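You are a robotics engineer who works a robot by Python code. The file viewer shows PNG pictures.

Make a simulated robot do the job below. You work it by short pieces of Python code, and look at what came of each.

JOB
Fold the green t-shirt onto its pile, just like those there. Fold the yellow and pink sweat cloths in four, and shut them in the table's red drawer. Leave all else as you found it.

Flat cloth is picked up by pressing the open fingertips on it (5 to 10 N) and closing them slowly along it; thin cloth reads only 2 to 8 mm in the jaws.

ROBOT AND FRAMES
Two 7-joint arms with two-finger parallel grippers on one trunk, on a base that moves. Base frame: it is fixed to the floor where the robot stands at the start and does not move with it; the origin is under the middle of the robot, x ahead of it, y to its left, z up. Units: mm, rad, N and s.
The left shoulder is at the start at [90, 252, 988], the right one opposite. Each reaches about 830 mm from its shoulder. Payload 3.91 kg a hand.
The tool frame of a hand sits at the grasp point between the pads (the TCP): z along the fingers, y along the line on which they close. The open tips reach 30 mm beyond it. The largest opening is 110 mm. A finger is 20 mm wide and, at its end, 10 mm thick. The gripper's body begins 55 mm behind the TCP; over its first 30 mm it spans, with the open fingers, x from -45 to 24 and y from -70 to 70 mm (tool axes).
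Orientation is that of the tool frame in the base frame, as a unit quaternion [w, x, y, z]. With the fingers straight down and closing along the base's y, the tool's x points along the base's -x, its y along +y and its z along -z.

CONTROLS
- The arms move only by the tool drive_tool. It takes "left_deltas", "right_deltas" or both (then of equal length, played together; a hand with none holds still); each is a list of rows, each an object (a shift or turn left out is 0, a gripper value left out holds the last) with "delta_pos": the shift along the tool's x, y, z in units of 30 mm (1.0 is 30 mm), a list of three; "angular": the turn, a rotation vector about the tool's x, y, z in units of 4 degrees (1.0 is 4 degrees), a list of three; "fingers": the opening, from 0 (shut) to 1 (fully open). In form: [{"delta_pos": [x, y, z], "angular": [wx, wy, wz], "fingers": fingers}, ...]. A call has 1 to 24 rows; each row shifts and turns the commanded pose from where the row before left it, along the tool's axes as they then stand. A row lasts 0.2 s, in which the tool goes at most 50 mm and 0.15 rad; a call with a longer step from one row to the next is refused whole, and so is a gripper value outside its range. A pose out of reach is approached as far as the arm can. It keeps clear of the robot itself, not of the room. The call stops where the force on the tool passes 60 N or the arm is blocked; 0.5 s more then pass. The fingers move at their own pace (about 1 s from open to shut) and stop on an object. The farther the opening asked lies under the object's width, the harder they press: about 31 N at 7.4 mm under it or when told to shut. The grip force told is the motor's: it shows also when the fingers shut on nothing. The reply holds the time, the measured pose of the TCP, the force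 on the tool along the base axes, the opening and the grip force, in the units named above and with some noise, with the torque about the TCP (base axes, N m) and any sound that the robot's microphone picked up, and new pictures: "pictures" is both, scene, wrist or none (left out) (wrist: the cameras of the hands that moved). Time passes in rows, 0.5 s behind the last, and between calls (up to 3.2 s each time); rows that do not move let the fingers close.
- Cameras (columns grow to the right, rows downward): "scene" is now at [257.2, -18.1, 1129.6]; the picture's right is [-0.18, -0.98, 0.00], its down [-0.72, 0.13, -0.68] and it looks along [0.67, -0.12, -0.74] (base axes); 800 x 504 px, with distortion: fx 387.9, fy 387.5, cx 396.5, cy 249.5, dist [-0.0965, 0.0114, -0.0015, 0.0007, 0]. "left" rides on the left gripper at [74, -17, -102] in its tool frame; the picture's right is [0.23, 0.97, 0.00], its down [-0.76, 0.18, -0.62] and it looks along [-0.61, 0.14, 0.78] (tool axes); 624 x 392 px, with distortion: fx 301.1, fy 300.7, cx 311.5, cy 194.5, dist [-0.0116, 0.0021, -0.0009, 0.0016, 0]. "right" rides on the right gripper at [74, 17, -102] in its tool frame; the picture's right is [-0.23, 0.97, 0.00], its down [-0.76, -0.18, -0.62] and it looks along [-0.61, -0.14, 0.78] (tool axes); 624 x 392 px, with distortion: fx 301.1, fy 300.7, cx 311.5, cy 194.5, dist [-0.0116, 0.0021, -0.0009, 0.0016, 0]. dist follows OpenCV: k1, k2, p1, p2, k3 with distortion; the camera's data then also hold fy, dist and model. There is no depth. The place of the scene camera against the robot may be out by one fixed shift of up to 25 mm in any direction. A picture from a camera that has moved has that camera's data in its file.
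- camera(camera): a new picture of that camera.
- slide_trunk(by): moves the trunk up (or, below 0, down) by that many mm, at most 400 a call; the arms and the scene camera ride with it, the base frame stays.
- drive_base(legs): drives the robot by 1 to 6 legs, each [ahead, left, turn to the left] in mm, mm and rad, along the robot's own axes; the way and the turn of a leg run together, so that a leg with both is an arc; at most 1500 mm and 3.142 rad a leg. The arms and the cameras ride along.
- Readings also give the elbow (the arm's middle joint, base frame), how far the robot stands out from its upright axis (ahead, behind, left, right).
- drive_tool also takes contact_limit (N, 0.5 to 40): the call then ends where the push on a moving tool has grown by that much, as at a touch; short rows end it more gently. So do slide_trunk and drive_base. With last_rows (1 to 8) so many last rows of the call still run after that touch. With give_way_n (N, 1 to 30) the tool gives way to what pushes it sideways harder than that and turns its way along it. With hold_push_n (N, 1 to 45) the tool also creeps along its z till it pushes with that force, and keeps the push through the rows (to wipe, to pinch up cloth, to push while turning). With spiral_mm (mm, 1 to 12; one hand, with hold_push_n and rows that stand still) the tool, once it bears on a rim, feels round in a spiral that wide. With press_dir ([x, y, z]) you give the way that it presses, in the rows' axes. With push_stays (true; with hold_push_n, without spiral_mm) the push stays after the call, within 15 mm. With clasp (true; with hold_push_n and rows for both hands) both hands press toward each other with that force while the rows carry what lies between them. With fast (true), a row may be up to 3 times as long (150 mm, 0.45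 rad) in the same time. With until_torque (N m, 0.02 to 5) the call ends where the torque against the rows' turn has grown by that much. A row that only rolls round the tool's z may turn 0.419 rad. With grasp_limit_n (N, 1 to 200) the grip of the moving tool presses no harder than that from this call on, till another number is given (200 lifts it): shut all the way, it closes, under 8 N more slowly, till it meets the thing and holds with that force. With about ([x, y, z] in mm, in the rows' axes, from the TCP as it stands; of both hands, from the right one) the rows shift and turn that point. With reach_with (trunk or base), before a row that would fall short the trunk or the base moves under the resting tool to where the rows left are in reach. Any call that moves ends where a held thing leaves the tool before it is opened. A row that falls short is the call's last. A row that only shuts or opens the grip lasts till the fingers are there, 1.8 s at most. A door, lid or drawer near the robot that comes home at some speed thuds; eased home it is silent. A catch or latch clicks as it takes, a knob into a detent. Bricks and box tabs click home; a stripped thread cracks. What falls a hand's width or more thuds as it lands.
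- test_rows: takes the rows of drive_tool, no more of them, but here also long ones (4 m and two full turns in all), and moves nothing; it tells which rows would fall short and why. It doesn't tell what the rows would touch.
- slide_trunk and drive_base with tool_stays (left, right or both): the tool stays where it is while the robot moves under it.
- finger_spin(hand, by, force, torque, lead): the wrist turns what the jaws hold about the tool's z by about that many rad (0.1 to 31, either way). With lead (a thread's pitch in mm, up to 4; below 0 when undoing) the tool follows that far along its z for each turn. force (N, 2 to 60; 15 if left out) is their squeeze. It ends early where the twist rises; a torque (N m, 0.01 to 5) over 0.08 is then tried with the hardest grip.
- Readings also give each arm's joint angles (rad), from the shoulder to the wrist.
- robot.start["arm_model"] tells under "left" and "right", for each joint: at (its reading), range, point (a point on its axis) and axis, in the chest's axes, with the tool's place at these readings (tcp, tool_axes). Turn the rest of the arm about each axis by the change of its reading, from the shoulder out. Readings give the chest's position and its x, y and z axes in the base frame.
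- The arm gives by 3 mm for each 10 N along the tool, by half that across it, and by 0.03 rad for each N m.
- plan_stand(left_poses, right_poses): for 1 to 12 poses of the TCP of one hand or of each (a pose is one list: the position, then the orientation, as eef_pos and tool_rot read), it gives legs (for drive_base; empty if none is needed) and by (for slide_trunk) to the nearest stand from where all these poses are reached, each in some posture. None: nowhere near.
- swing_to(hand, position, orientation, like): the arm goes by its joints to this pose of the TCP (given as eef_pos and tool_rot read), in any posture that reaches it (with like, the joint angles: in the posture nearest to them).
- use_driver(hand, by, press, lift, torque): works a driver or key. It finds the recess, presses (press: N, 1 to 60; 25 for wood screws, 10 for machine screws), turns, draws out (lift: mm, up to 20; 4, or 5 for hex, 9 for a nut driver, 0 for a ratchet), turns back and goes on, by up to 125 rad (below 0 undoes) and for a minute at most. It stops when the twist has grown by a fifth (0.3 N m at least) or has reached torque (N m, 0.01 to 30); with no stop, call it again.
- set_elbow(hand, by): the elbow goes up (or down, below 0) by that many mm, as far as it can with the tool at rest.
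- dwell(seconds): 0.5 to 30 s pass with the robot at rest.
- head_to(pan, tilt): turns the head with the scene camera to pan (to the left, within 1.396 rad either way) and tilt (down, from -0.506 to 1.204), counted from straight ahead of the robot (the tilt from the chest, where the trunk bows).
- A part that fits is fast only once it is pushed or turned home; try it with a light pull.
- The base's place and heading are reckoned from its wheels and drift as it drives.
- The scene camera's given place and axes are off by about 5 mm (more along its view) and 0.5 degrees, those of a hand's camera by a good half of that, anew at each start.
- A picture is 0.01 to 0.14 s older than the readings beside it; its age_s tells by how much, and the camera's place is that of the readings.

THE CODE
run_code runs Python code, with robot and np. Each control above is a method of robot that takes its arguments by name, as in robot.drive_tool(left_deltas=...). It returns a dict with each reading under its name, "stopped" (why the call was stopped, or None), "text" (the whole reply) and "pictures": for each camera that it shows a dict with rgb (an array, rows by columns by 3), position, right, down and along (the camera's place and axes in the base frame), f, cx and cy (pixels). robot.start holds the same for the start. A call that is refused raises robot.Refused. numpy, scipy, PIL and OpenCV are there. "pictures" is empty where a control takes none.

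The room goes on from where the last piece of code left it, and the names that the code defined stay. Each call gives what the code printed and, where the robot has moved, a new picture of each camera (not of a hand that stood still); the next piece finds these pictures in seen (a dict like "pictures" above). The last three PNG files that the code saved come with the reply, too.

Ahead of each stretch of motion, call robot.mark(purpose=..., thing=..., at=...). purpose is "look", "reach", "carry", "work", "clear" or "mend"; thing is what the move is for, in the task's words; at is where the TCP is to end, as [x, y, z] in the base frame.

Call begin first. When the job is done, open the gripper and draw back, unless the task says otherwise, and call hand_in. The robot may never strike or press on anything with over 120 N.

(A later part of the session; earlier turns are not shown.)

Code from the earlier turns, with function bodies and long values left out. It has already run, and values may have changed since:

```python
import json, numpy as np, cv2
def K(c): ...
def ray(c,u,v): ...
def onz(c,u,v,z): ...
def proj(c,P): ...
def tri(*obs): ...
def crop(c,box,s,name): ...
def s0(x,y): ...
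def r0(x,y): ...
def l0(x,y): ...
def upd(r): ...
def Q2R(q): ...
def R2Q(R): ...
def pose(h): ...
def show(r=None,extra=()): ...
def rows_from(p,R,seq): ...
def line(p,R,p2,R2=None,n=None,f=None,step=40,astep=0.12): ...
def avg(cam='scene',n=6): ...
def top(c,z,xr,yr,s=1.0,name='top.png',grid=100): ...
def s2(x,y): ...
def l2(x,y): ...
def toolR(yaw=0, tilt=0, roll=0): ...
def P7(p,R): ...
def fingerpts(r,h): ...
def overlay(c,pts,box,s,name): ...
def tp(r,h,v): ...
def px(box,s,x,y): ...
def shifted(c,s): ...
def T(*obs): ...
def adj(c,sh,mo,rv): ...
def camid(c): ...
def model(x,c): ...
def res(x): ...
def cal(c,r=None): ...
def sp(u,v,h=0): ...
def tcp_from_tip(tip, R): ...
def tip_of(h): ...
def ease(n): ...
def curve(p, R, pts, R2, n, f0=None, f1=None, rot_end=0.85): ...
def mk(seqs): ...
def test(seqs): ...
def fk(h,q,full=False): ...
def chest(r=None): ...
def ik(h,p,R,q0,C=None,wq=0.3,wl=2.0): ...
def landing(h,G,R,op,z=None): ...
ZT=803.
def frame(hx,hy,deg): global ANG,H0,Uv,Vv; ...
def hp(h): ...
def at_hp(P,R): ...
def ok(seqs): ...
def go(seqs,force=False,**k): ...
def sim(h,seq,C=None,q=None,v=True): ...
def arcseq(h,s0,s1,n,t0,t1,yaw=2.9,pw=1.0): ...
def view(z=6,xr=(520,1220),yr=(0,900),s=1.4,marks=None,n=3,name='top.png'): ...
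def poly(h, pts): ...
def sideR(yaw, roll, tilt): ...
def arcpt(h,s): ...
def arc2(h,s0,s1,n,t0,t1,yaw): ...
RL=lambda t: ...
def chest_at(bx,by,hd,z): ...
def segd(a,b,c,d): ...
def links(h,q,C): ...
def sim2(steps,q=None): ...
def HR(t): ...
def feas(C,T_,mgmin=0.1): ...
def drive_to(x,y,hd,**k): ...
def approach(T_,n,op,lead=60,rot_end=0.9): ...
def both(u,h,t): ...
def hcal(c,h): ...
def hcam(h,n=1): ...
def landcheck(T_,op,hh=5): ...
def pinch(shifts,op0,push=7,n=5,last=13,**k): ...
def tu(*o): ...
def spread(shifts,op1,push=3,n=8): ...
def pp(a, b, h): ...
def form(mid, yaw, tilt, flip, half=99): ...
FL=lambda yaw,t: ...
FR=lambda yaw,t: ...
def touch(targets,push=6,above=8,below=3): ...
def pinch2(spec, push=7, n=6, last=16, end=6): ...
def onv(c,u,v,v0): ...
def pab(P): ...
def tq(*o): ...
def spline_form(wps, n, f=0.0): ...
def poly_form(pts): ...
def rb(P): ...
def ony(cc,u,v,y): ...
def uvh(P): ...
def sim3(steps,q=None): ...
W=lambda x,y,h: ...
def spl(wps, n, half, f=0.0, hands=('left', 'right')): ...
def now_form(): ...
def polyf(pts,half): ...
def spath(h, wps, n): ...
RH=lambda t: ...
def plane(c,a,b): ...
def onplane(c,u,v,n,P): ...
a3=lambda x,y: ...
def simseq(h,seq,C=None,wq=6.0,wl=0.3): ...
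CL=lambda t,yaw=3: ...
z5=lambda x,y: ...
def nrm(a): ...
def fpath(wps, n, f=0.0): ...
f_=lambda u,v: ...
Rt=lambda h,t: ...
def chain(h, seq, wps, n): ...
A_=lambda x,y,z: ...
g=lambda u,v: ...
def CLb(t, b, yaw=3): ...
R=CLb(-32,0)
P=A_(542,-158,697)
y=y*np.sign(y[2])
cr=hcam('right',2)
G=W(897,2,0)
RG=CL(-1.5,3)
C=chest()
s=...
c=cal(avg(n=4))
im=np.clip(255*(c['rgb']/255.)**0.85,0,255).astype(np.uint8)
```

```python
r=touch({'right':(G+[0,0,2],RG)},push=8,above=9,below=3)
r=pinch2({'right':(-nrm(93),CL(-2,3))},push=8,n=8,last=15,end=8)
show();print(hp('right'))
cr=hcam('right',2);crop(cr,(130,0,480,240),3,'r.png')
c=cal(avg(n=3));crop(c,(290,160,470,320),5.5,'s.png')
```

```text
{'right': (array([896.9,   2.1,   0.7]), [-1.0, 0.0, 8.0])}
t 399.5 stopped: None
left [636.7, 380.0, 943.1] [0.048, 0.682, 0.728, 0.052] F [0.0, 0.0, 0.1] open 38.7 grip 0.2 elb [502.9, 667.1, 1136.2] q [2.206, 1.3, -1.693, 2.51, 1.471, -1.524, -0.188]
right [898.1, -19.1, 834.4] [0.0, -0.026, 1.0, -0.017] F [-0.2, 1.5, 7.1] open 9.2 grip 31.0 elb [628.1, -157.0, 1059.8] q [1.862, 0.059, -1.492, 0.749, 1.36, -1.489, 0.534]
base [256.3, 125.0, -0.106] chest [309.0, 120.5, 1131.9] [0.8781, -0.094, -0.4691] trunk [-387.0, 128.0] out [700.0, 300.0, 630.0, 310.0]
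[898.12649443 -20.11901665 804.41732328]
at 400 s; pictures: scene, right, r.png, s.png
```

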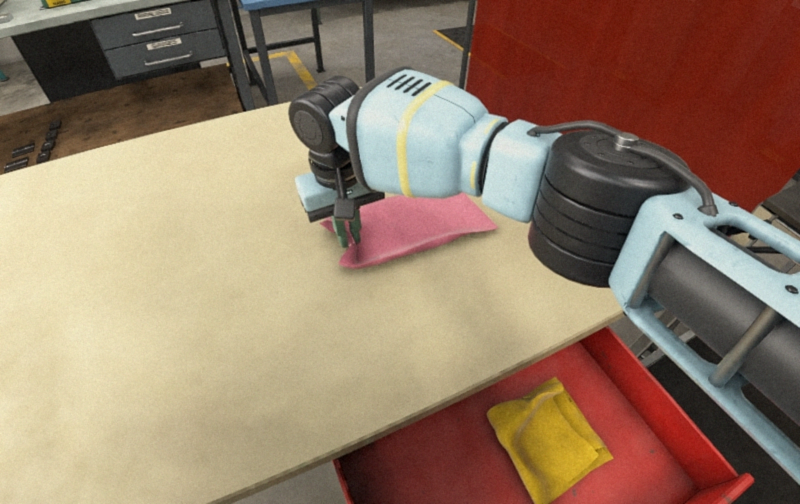

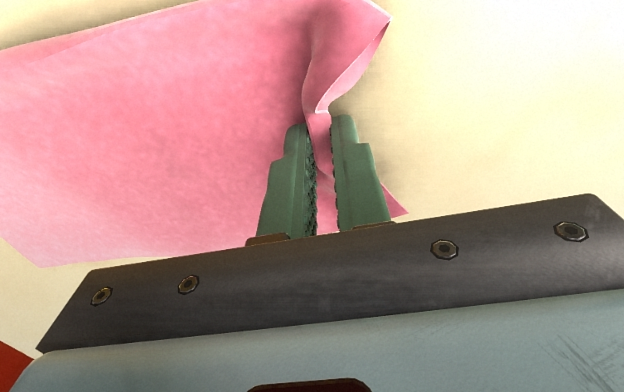

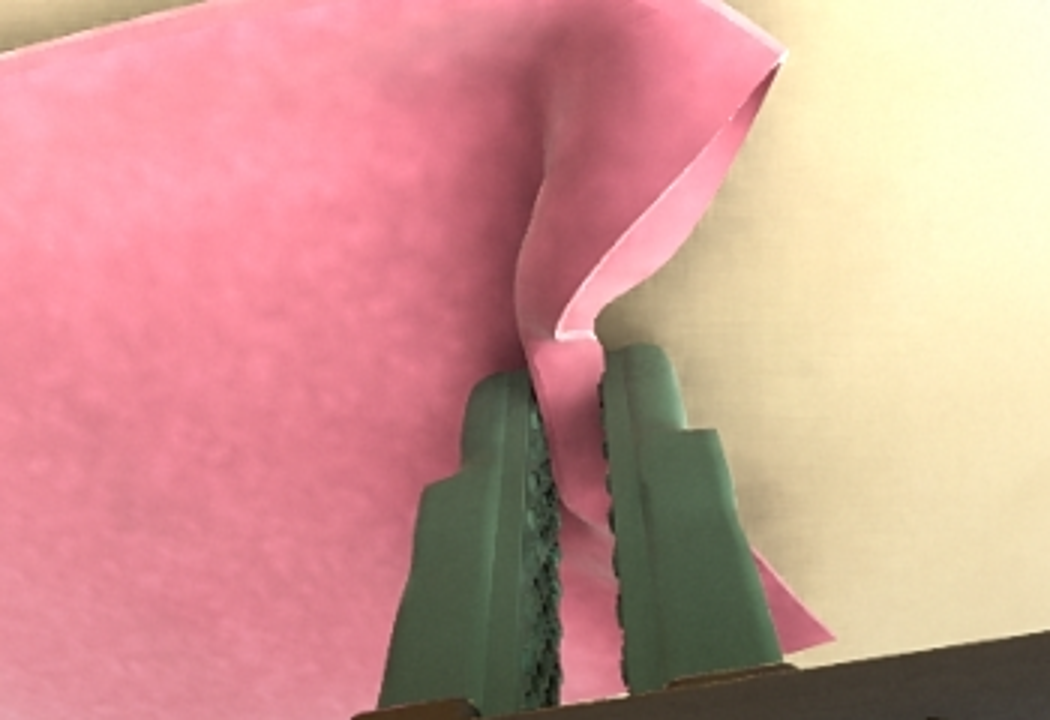

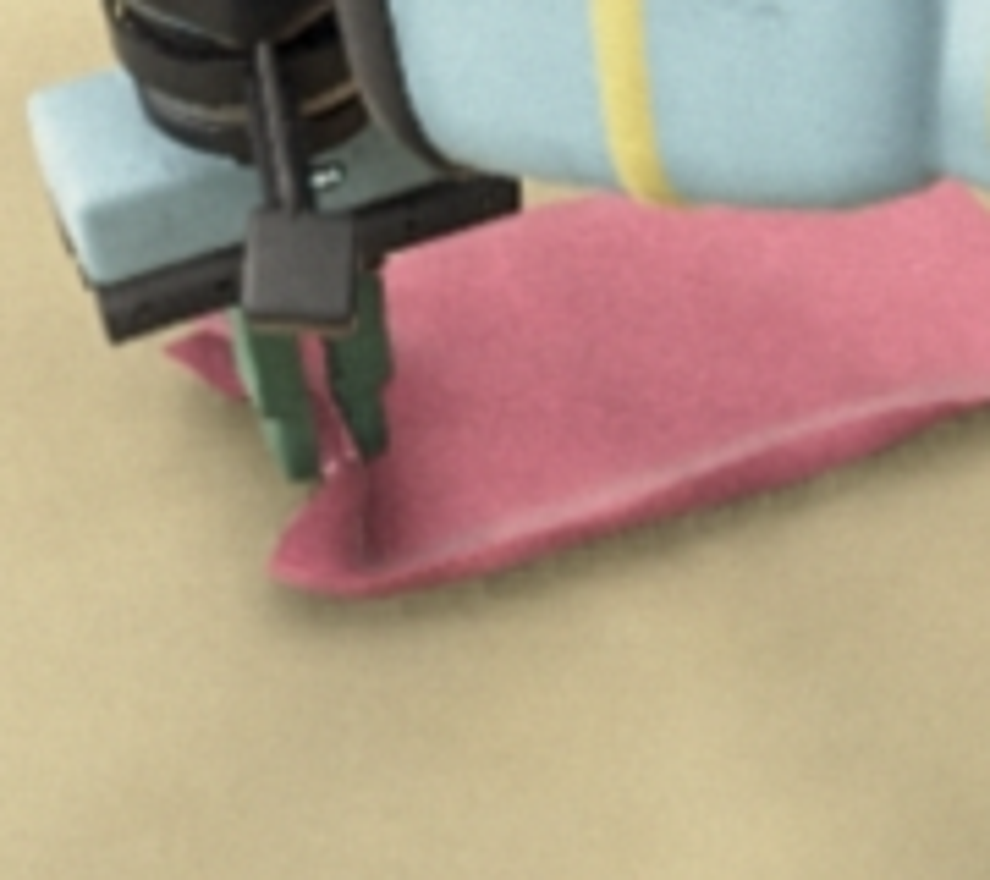

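```python
robot.mark(purpose='work',thing='pink sweat cloth',at=[906,-230,842])
r=go({'right':spath('right',[(W(898,-25,24),CL(-1,3),0),(W(899,-42,60),CL(3,3),0)],4)},pictures='none')
show();print(hp('right'))
cr=hcam('right',2);crop(cr,(130,0,480,240),3,'r.png')
c=cal(avg(n=3));crop(c,(290,150,470,310),5.5,'s.png')
```

```text
t 400.8 stopped: None
left [637.2, 379.8, 943.0] [0.048, 0.682, 0.728, 0.052] F [0.1, -0.3, 0.1] open 38.7 grip 0.0 elb [502.9, 667.1, 1136.2] q [2.206, 1.3, -1.693, 2.51, 1.471, -1.524, -0.188]
right [899.1, -45.1, 889.0] [-0.002, -0.026, 0.999, 0.029] F [0.0, -0.1, 0.3] open 8.5 grip 28.9 elb [625.0, -197.1, 1079.1] q [1.915, 0.178, -1.4, 0.867, 1.419, -1.56, 0.517]
base [256.3, 125.0, -0.106] chest [309.5, 119.9, 1131.8] [0.8778, -0.0939, -0.4697] trunk [-387.0, 128.0] out [710.0, 300.0, 630.0, 360.0]
[898.93480103 -43.36403021 859.05072425]
at 401 s; pictures: scene, right, r.png, s.png
```

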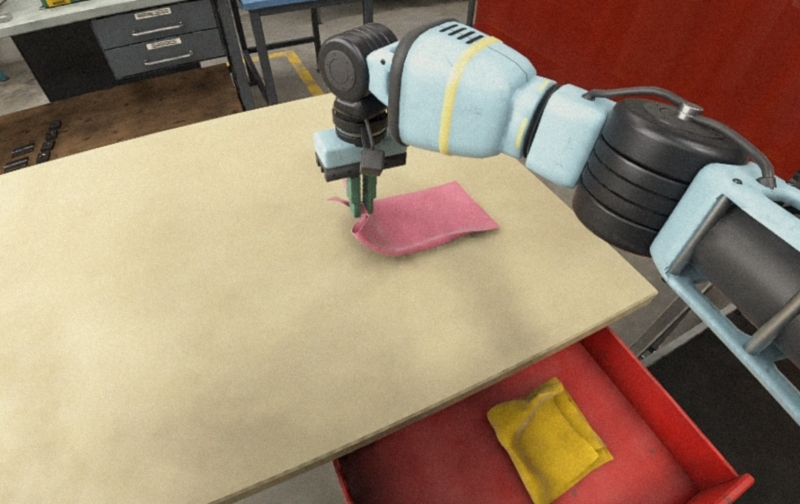

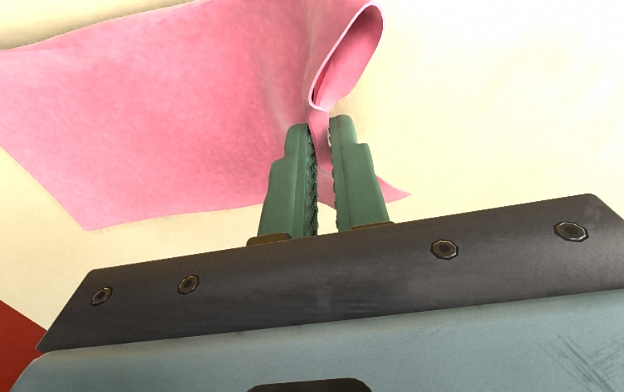

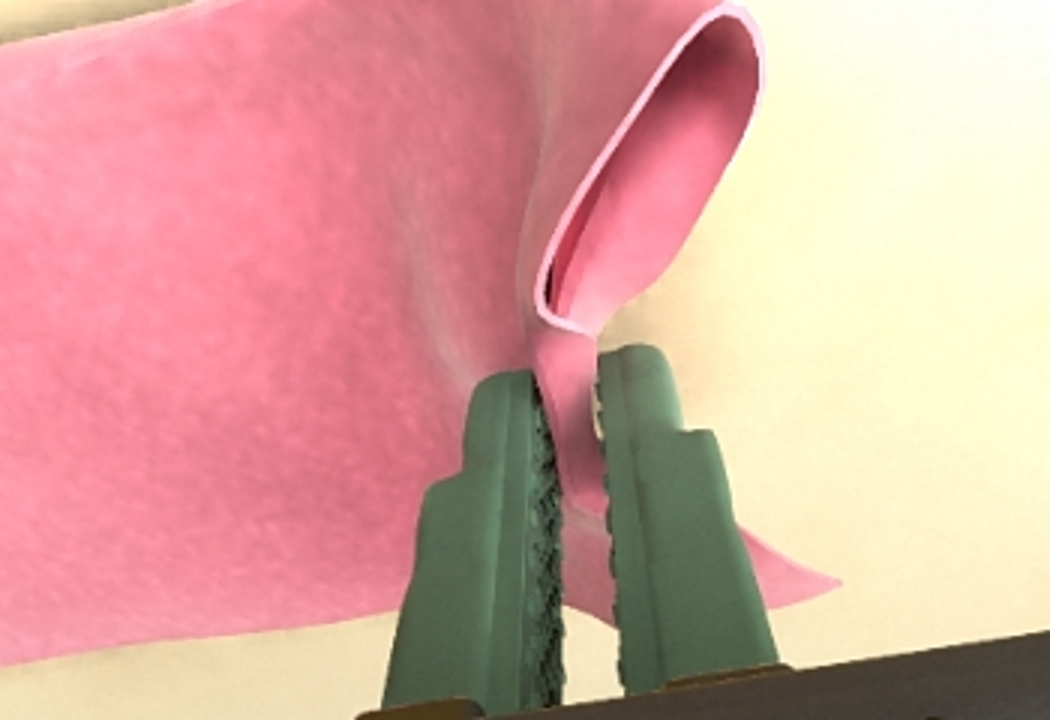

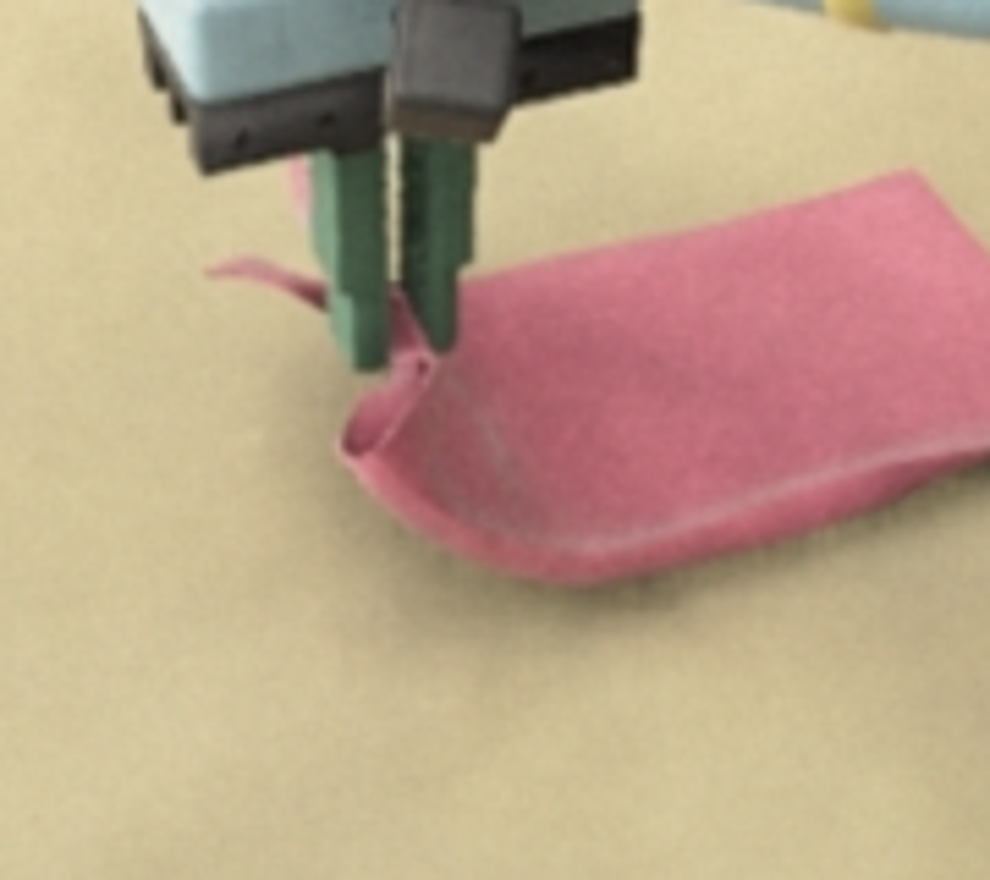

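```python
r=go({'right':spath('right',[(W(901,-85,88),CLb(14,-1),0),(W(903,-135,90),CLb(26,-3),0),(W(905,-175,66),CLb(34,-5),0)],9)},pictures='none')
show();print(hp('right'))
cr=hcam('right',2);crop(cr,(60,0,480,260),2.6,'r.png')
c=cal(avg(n=3));crop(c,(350,130,530,290),5.5,'s.png')
```

```text
t 403.1 stopped: None
left [637.2, 379.7, 943.1] [0.048, 0.682, 0.728, 0.052] F [0.1, -0.3, 0.2] open 38.7 grip 0.1 elb [502.9, 667.1, 1136.2] q [2.21, 1.3, -1.691, 2.512, 1.473, -1.525, -0.188]
right [903.6, -191.6, 894.1] [0.035, -0.04, 0.956, 0.288] F [0.6, -1.2, 1.1] open 8.6 grip 29.8 elb [585.9, -291.0, 1054.0] q [1.794, 0.473, -1.108, 0.712, 1.745, -1.515, -0.021]
base [256.3, 125.0, -0.106] chest [309.8, 120.2, 1131.2] [0.8774, -0.0938, -0.4705] trunk [-387.0, 128.0] out [720.0, 300.0, 630.0, 450.0]
[ 904.91678845 -174.99142047  869.15163023]
at 403 s; pictures: scene, right, r.png, s.png
```

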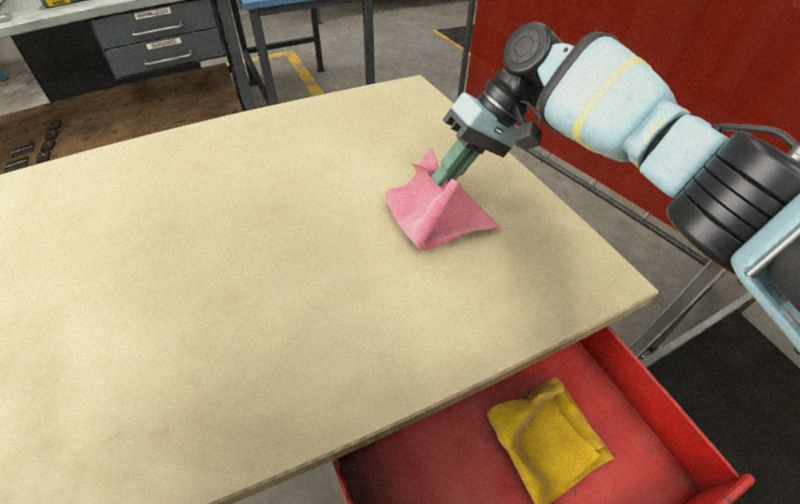

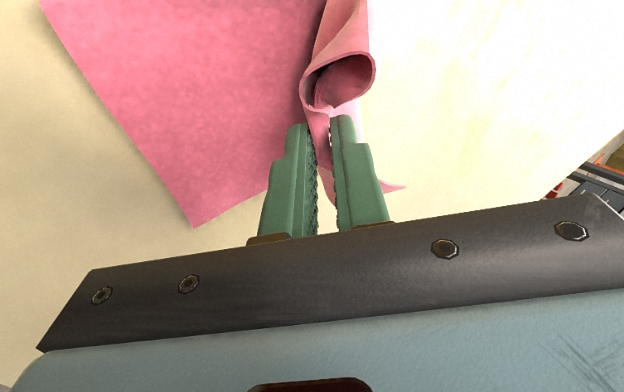

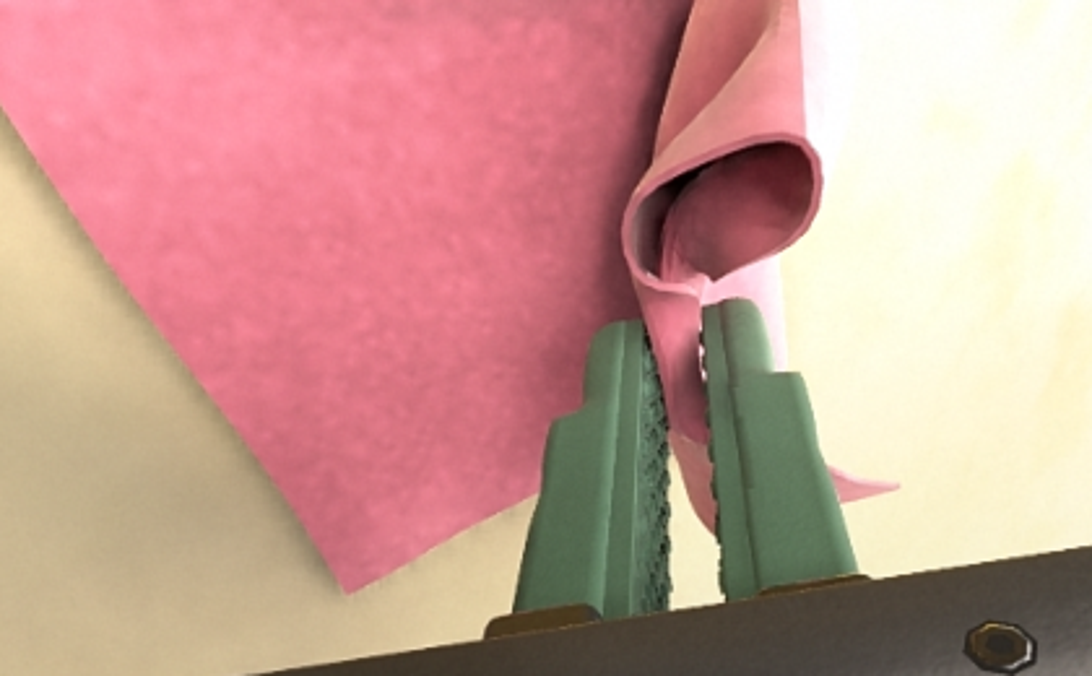

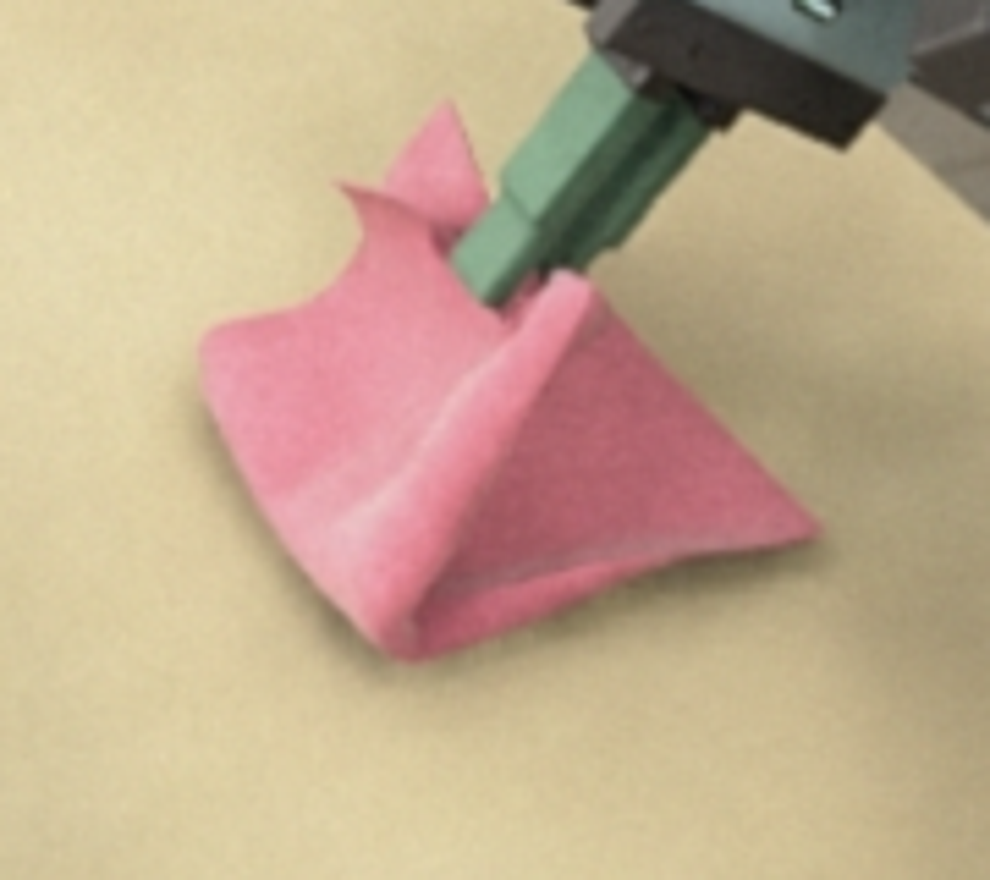

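```python
print('end',[onz(cr,u,v,ZT+3).round() for u,v in[(42,0),(110,115),(194,228)]],'fold',[onz(c,350+u/5.5,130+v/5.5,ZT+8).round() for u,v in[(400,655),(270,510),(200,360)]])
R=CLb(38,-7);P=W(905,-213,16)
s=spath('right',[(W(905,-198,42),CLb(36,-6),0),(P,R,0)],4)
z=R.apply([0,0,1]);y=R.apply([0,1,0]);y=y*np.sign(y[2])
s+=[(at_hp(P+y*(o-8)/2,R),R,o/110) for o in(17,26,34)]
r=go({'right':s},pictures='none')
cr=hcam('right',2);crop(cr,(60,0,480,260),2.6,'r.png')
c=cal(avg(n=3));crop(c,(360,130,540,290),5.5,'s.png');print(hp('right'))
```

```text
end [array([ 833., -256.,  806.]), array([ 882., -257.,  806.]), array([ 970., -249.,  806.])] fold [array([ 835., -116.,  811.]), array([ 901., -104.,  811.]), array([ 972., -108.,  811.])]
[ 903.74766028 -203.18284428  826.78570581]
at 405 s; pictures: scene, right, r.png, s.png
```

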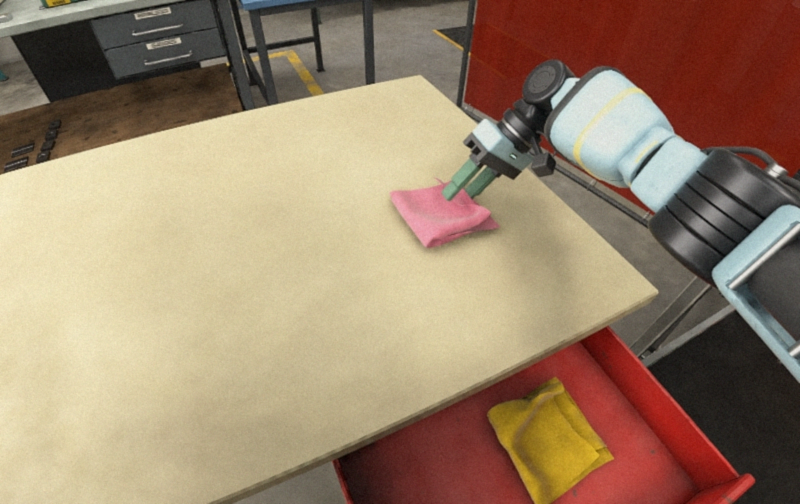

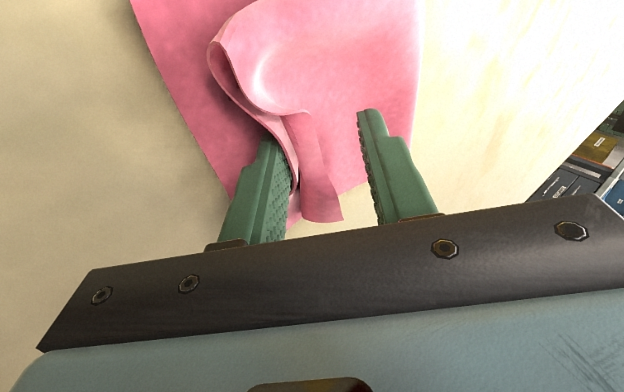

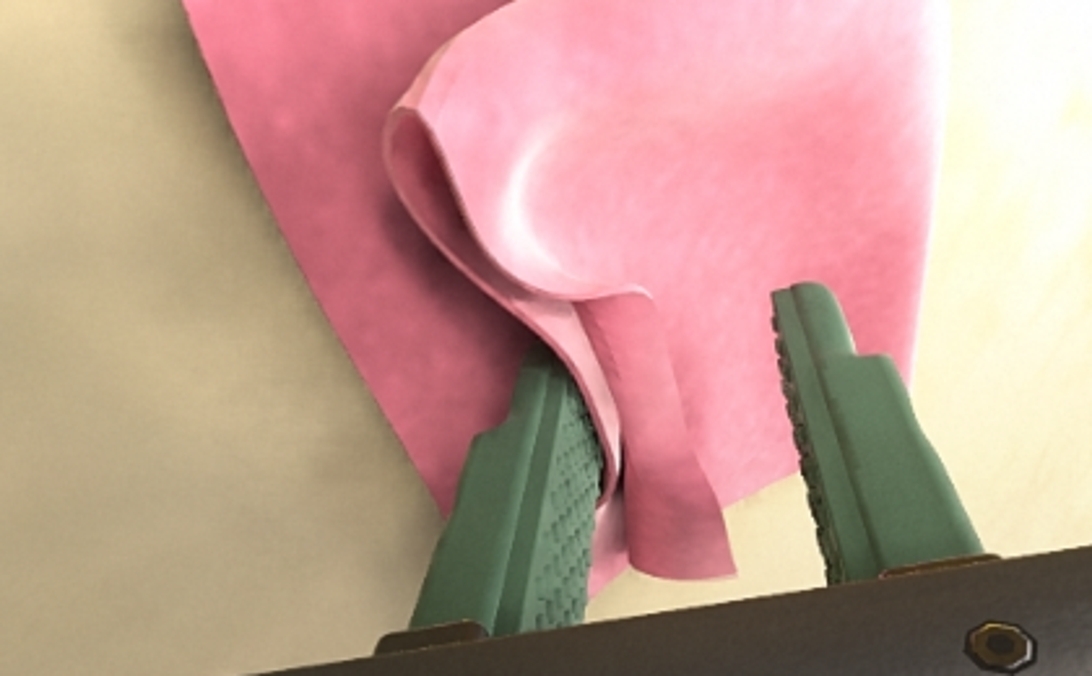

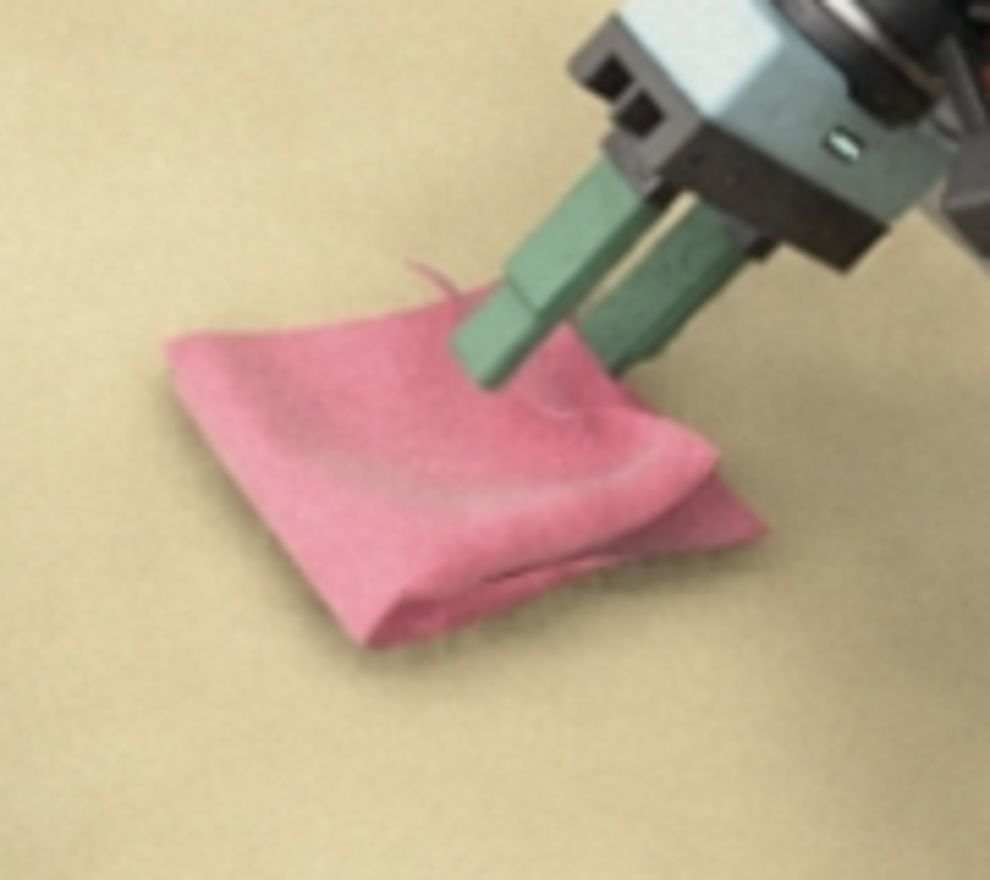

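```python
robot.mark(purpose='clear',thing='pink sweat cloth',at=[908,-300,880])
r=go({'right':spath('right',[(W(905,-208,16),CLb(16,-5),34/110),(W(908,-245,13),CLb(7,-4),34/110),(W(910,-285,14),CLb(5,-4),34/110),(W(908,-302,45),CLb(4,-4),34/110)],11)},pictures='none')
cr=hcam('right',2);crop(cr,(280,0,624,240),3,'r.png')
c=cal(avg(n=4));crop(c,(360,130,540,290),5.5,'s.png');print(hp('right'));top(c,ZT+8,(780,1040),(-320,-60),3.4,'top.png',50)
```

```text
[ 907.7591659  -301.71029656  848.0306739 ]
at 408 s; pictures: scene, right, r.png, s.png, top.png
```

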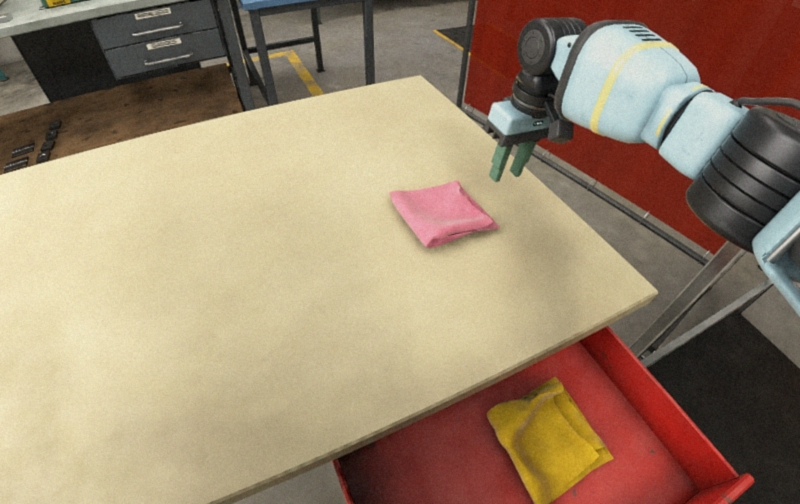

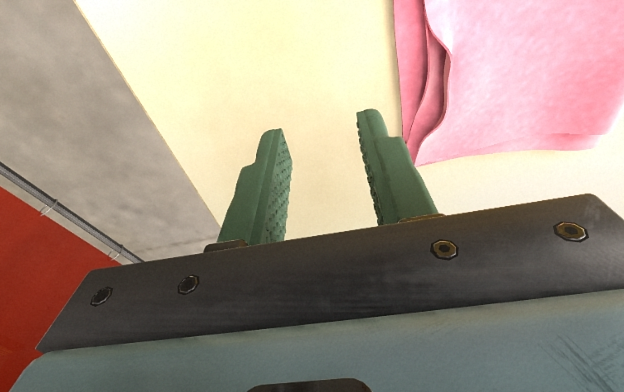

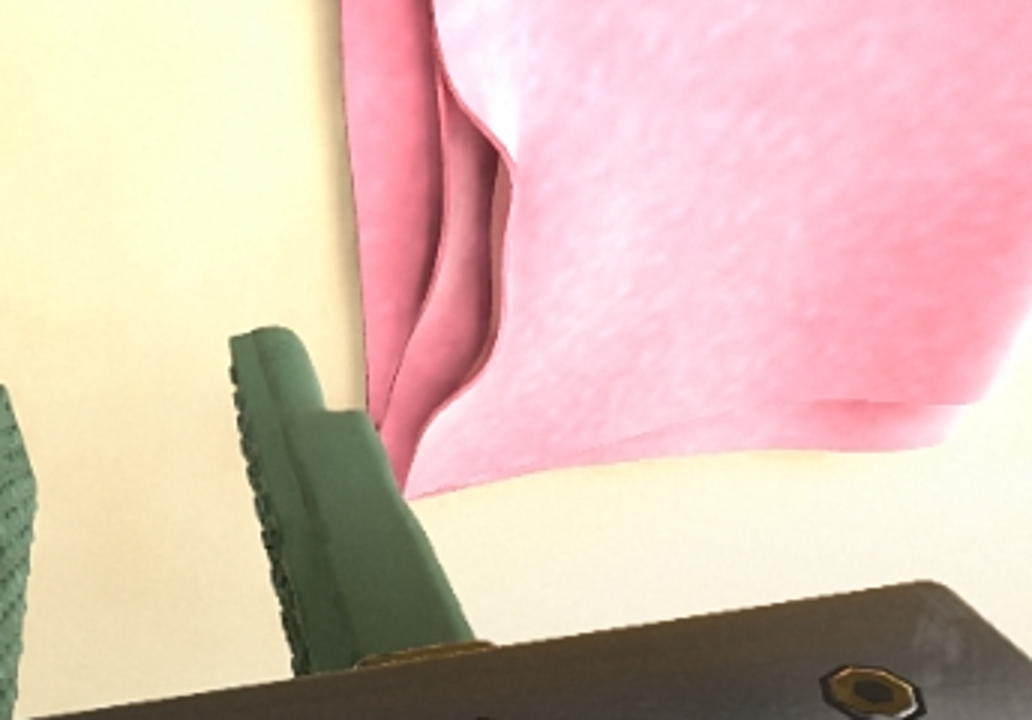

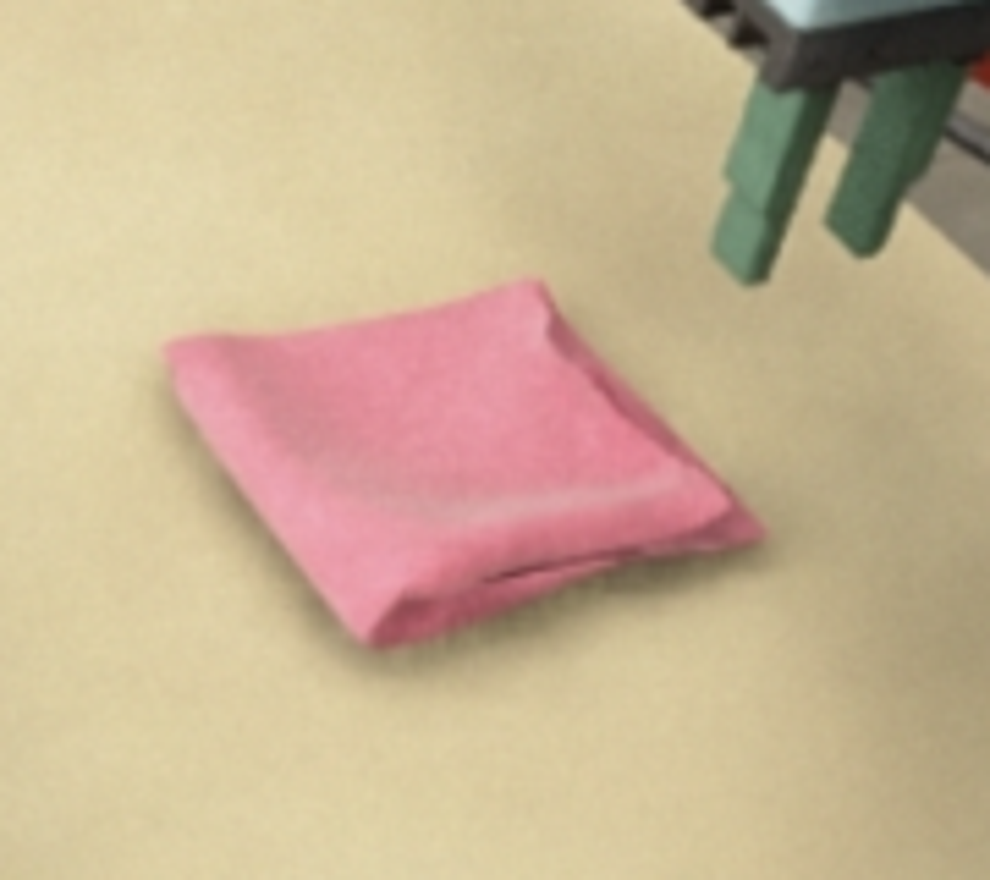

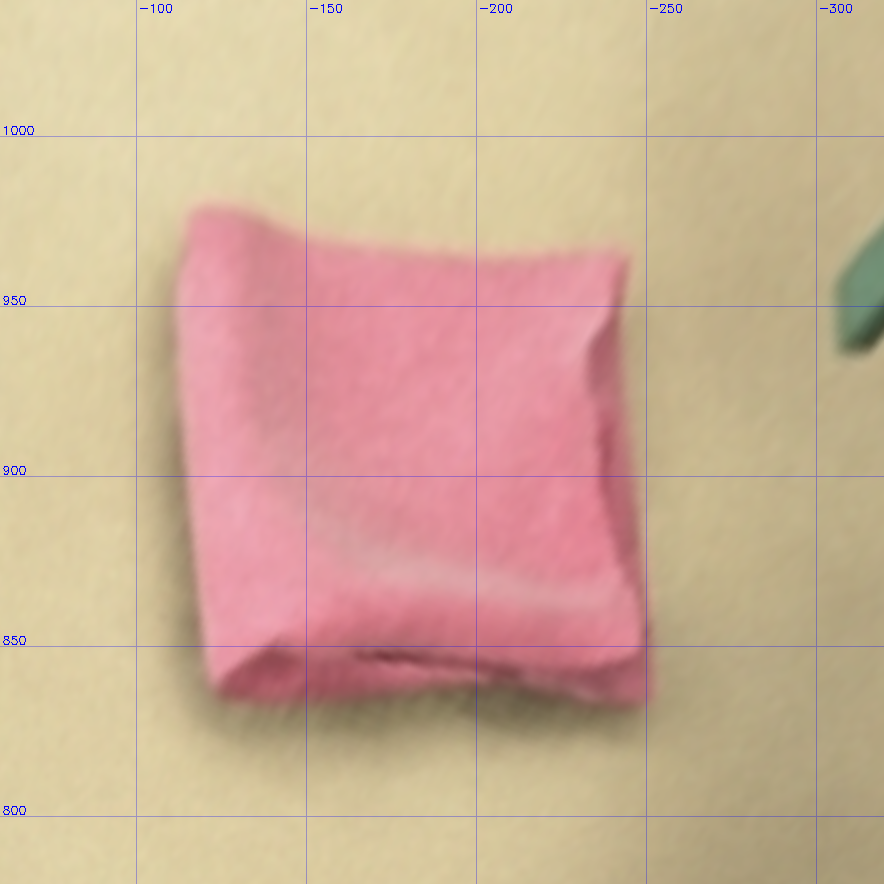

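```python
G=W(901,-132,0);RG=CL(-3,4)
robot.mark(purpose='reach',thing='pink sweat cloth',at=at_hp(G,RG).round().tolist())
r=go({'right':spath('right',[(W(906,-230,62),CLb(2,-2),40/110),(W(902,-150,56),CL(-2,4),48/110),(G+[0,0,40],RG,48/110)],9)},pictures='none');show()
landcheck({'right':(G,RG)},48,6)
```

```text
t 410.1 stopped: None
left [637.1, 379.7, 943.0] [0.048, 0.682, 0.728, 0.052] F [0.0, -0.2, 0.4] open 38.7 grip 0.2 elb [502.9, 667.1, 1136.2] q [2.206, 1.3, -1.693, 2.51, 1.471, -1.524, -0.188]
right [900.7, -130.2, 872.9] [0.001, -0.035, 0.999, -0.025] F [-0.4, -0.1, 0.4] open 47.7 grip 0.0 elb [613.9, -236.9, 1077.0] q [1.906, 0.302, -1.445, 0.897, 1.36, -1.56, 0.414]
base [256.3, 125.0, -0.106] chest [309.5, 120.3, 1132.3] [0.878, -0.0939, -0.4693] trunk [-387.0, 128.0] out [710.0, 300.0, 630.0, 390.0]
at 410 s; pictures: scene, right, a.png
```

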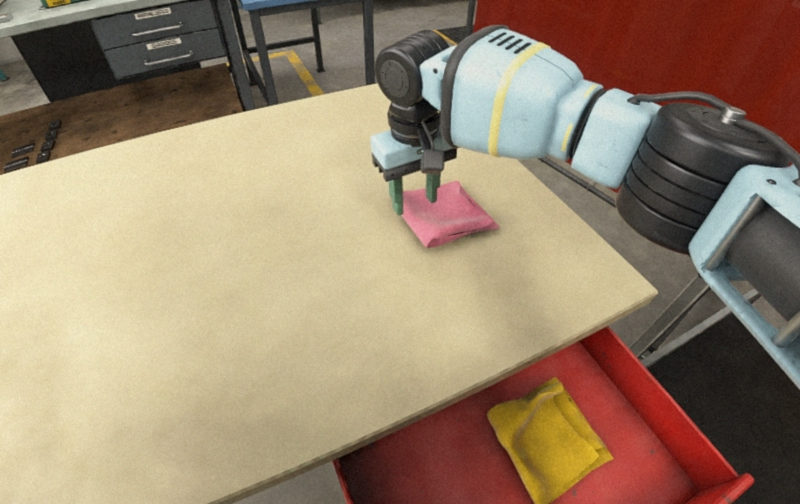

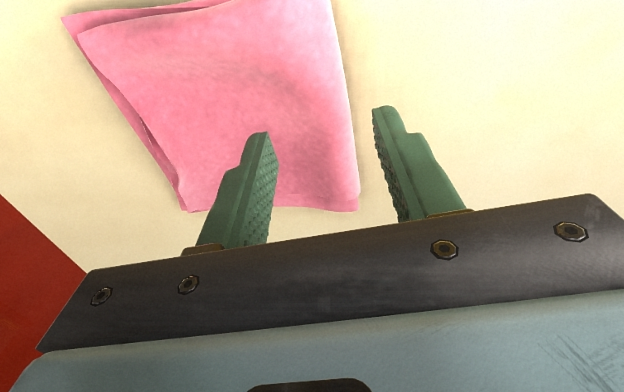

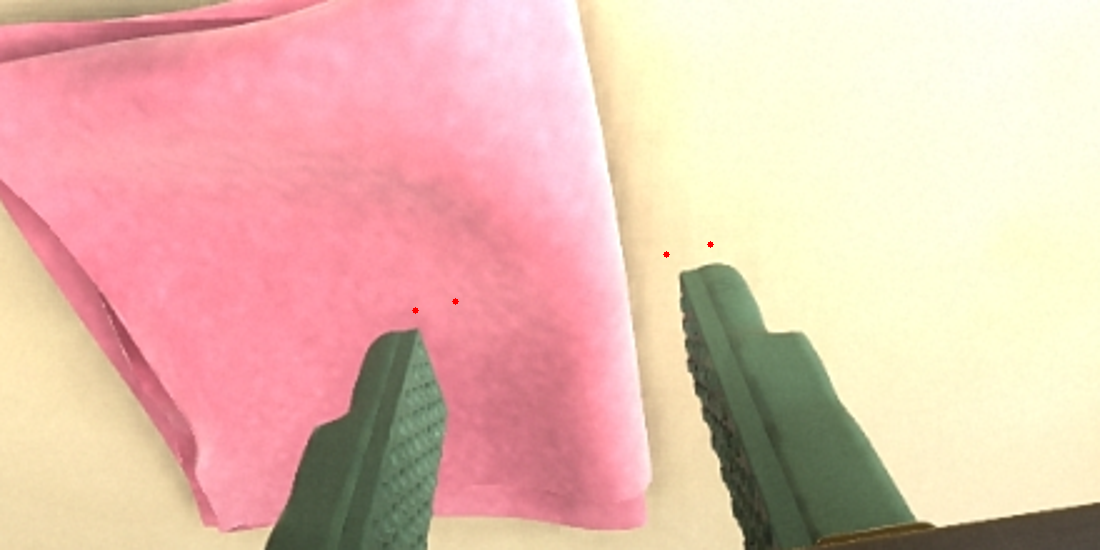

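```python
r=touch({'right':(G+[0,0,2],RG)},push=8,above=10,below=3)
r=pinch2({'right':(-nrm(94),CL(-4,4))},push=8,n=6,last=18,end=12)
print(hp('right'),r['right_opening'],r['right_gripper_force'])
if r['right_opening']>3:
    robot.mark(purpose='carry',thing='pink sweat cloth',at=[530,25,725])
    s=[(pose('right')[0],pose('right')[1],0.0)]+spath('right',[(W(901,-155,30),CL(-3,4),0),(W(900,-174,76),CL(-2,4),0)],5)
    r=go({'right':s},pictures='none')
show();print(hp('right'))
cr=hcam('right',2);crop(cr,(130,0,480,240),3,'r.png')
c=cal(avg(n=3));crop(c,(370,110,550,270),5.5,'s.png')
```

```text
{'right': (array([ 901.4, -131.8,    1.6]), [-1.7, -0.4, 8.3])}
[ 903.35516349 -149.03021384  806.36986262] 3.5 31.2
t 417.6 stopped: None
left [637.1, 379.5, 943.4] [0.048, 0.682, 0.728, 0.052] F [0.0, -0.1, 0.1] open 38.7 grip 0.1 elb [502.9, 667.1, 1136.2] q [2.206, 1.3, -1.693, 2.51, 1.471, -1.524, -0.188]
right [899.3, -174.0, 905.6] [-0.004, -0.033, 0.999, -0.019] F [0.0, -0.3, 0.1] open 3.2 grip 30.7 elb [607.0, -261.1, 1087.9] q [1.932, 0.379, -1.377, 0.908, 1.353, -1.634, 0.339]
base [256.3, 125.0, -0.106] chest [309.5, 120.1, 1132.3] [0.878, -0.0939, -0.4693] trunk [-387.0, 127.0] out [720.0, 300.0, 630.0, 420.0]
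[ 899.0977522  -175.14739156  875.62263206]
at 418 s; pictures: scene, right, r.png, s.png
```

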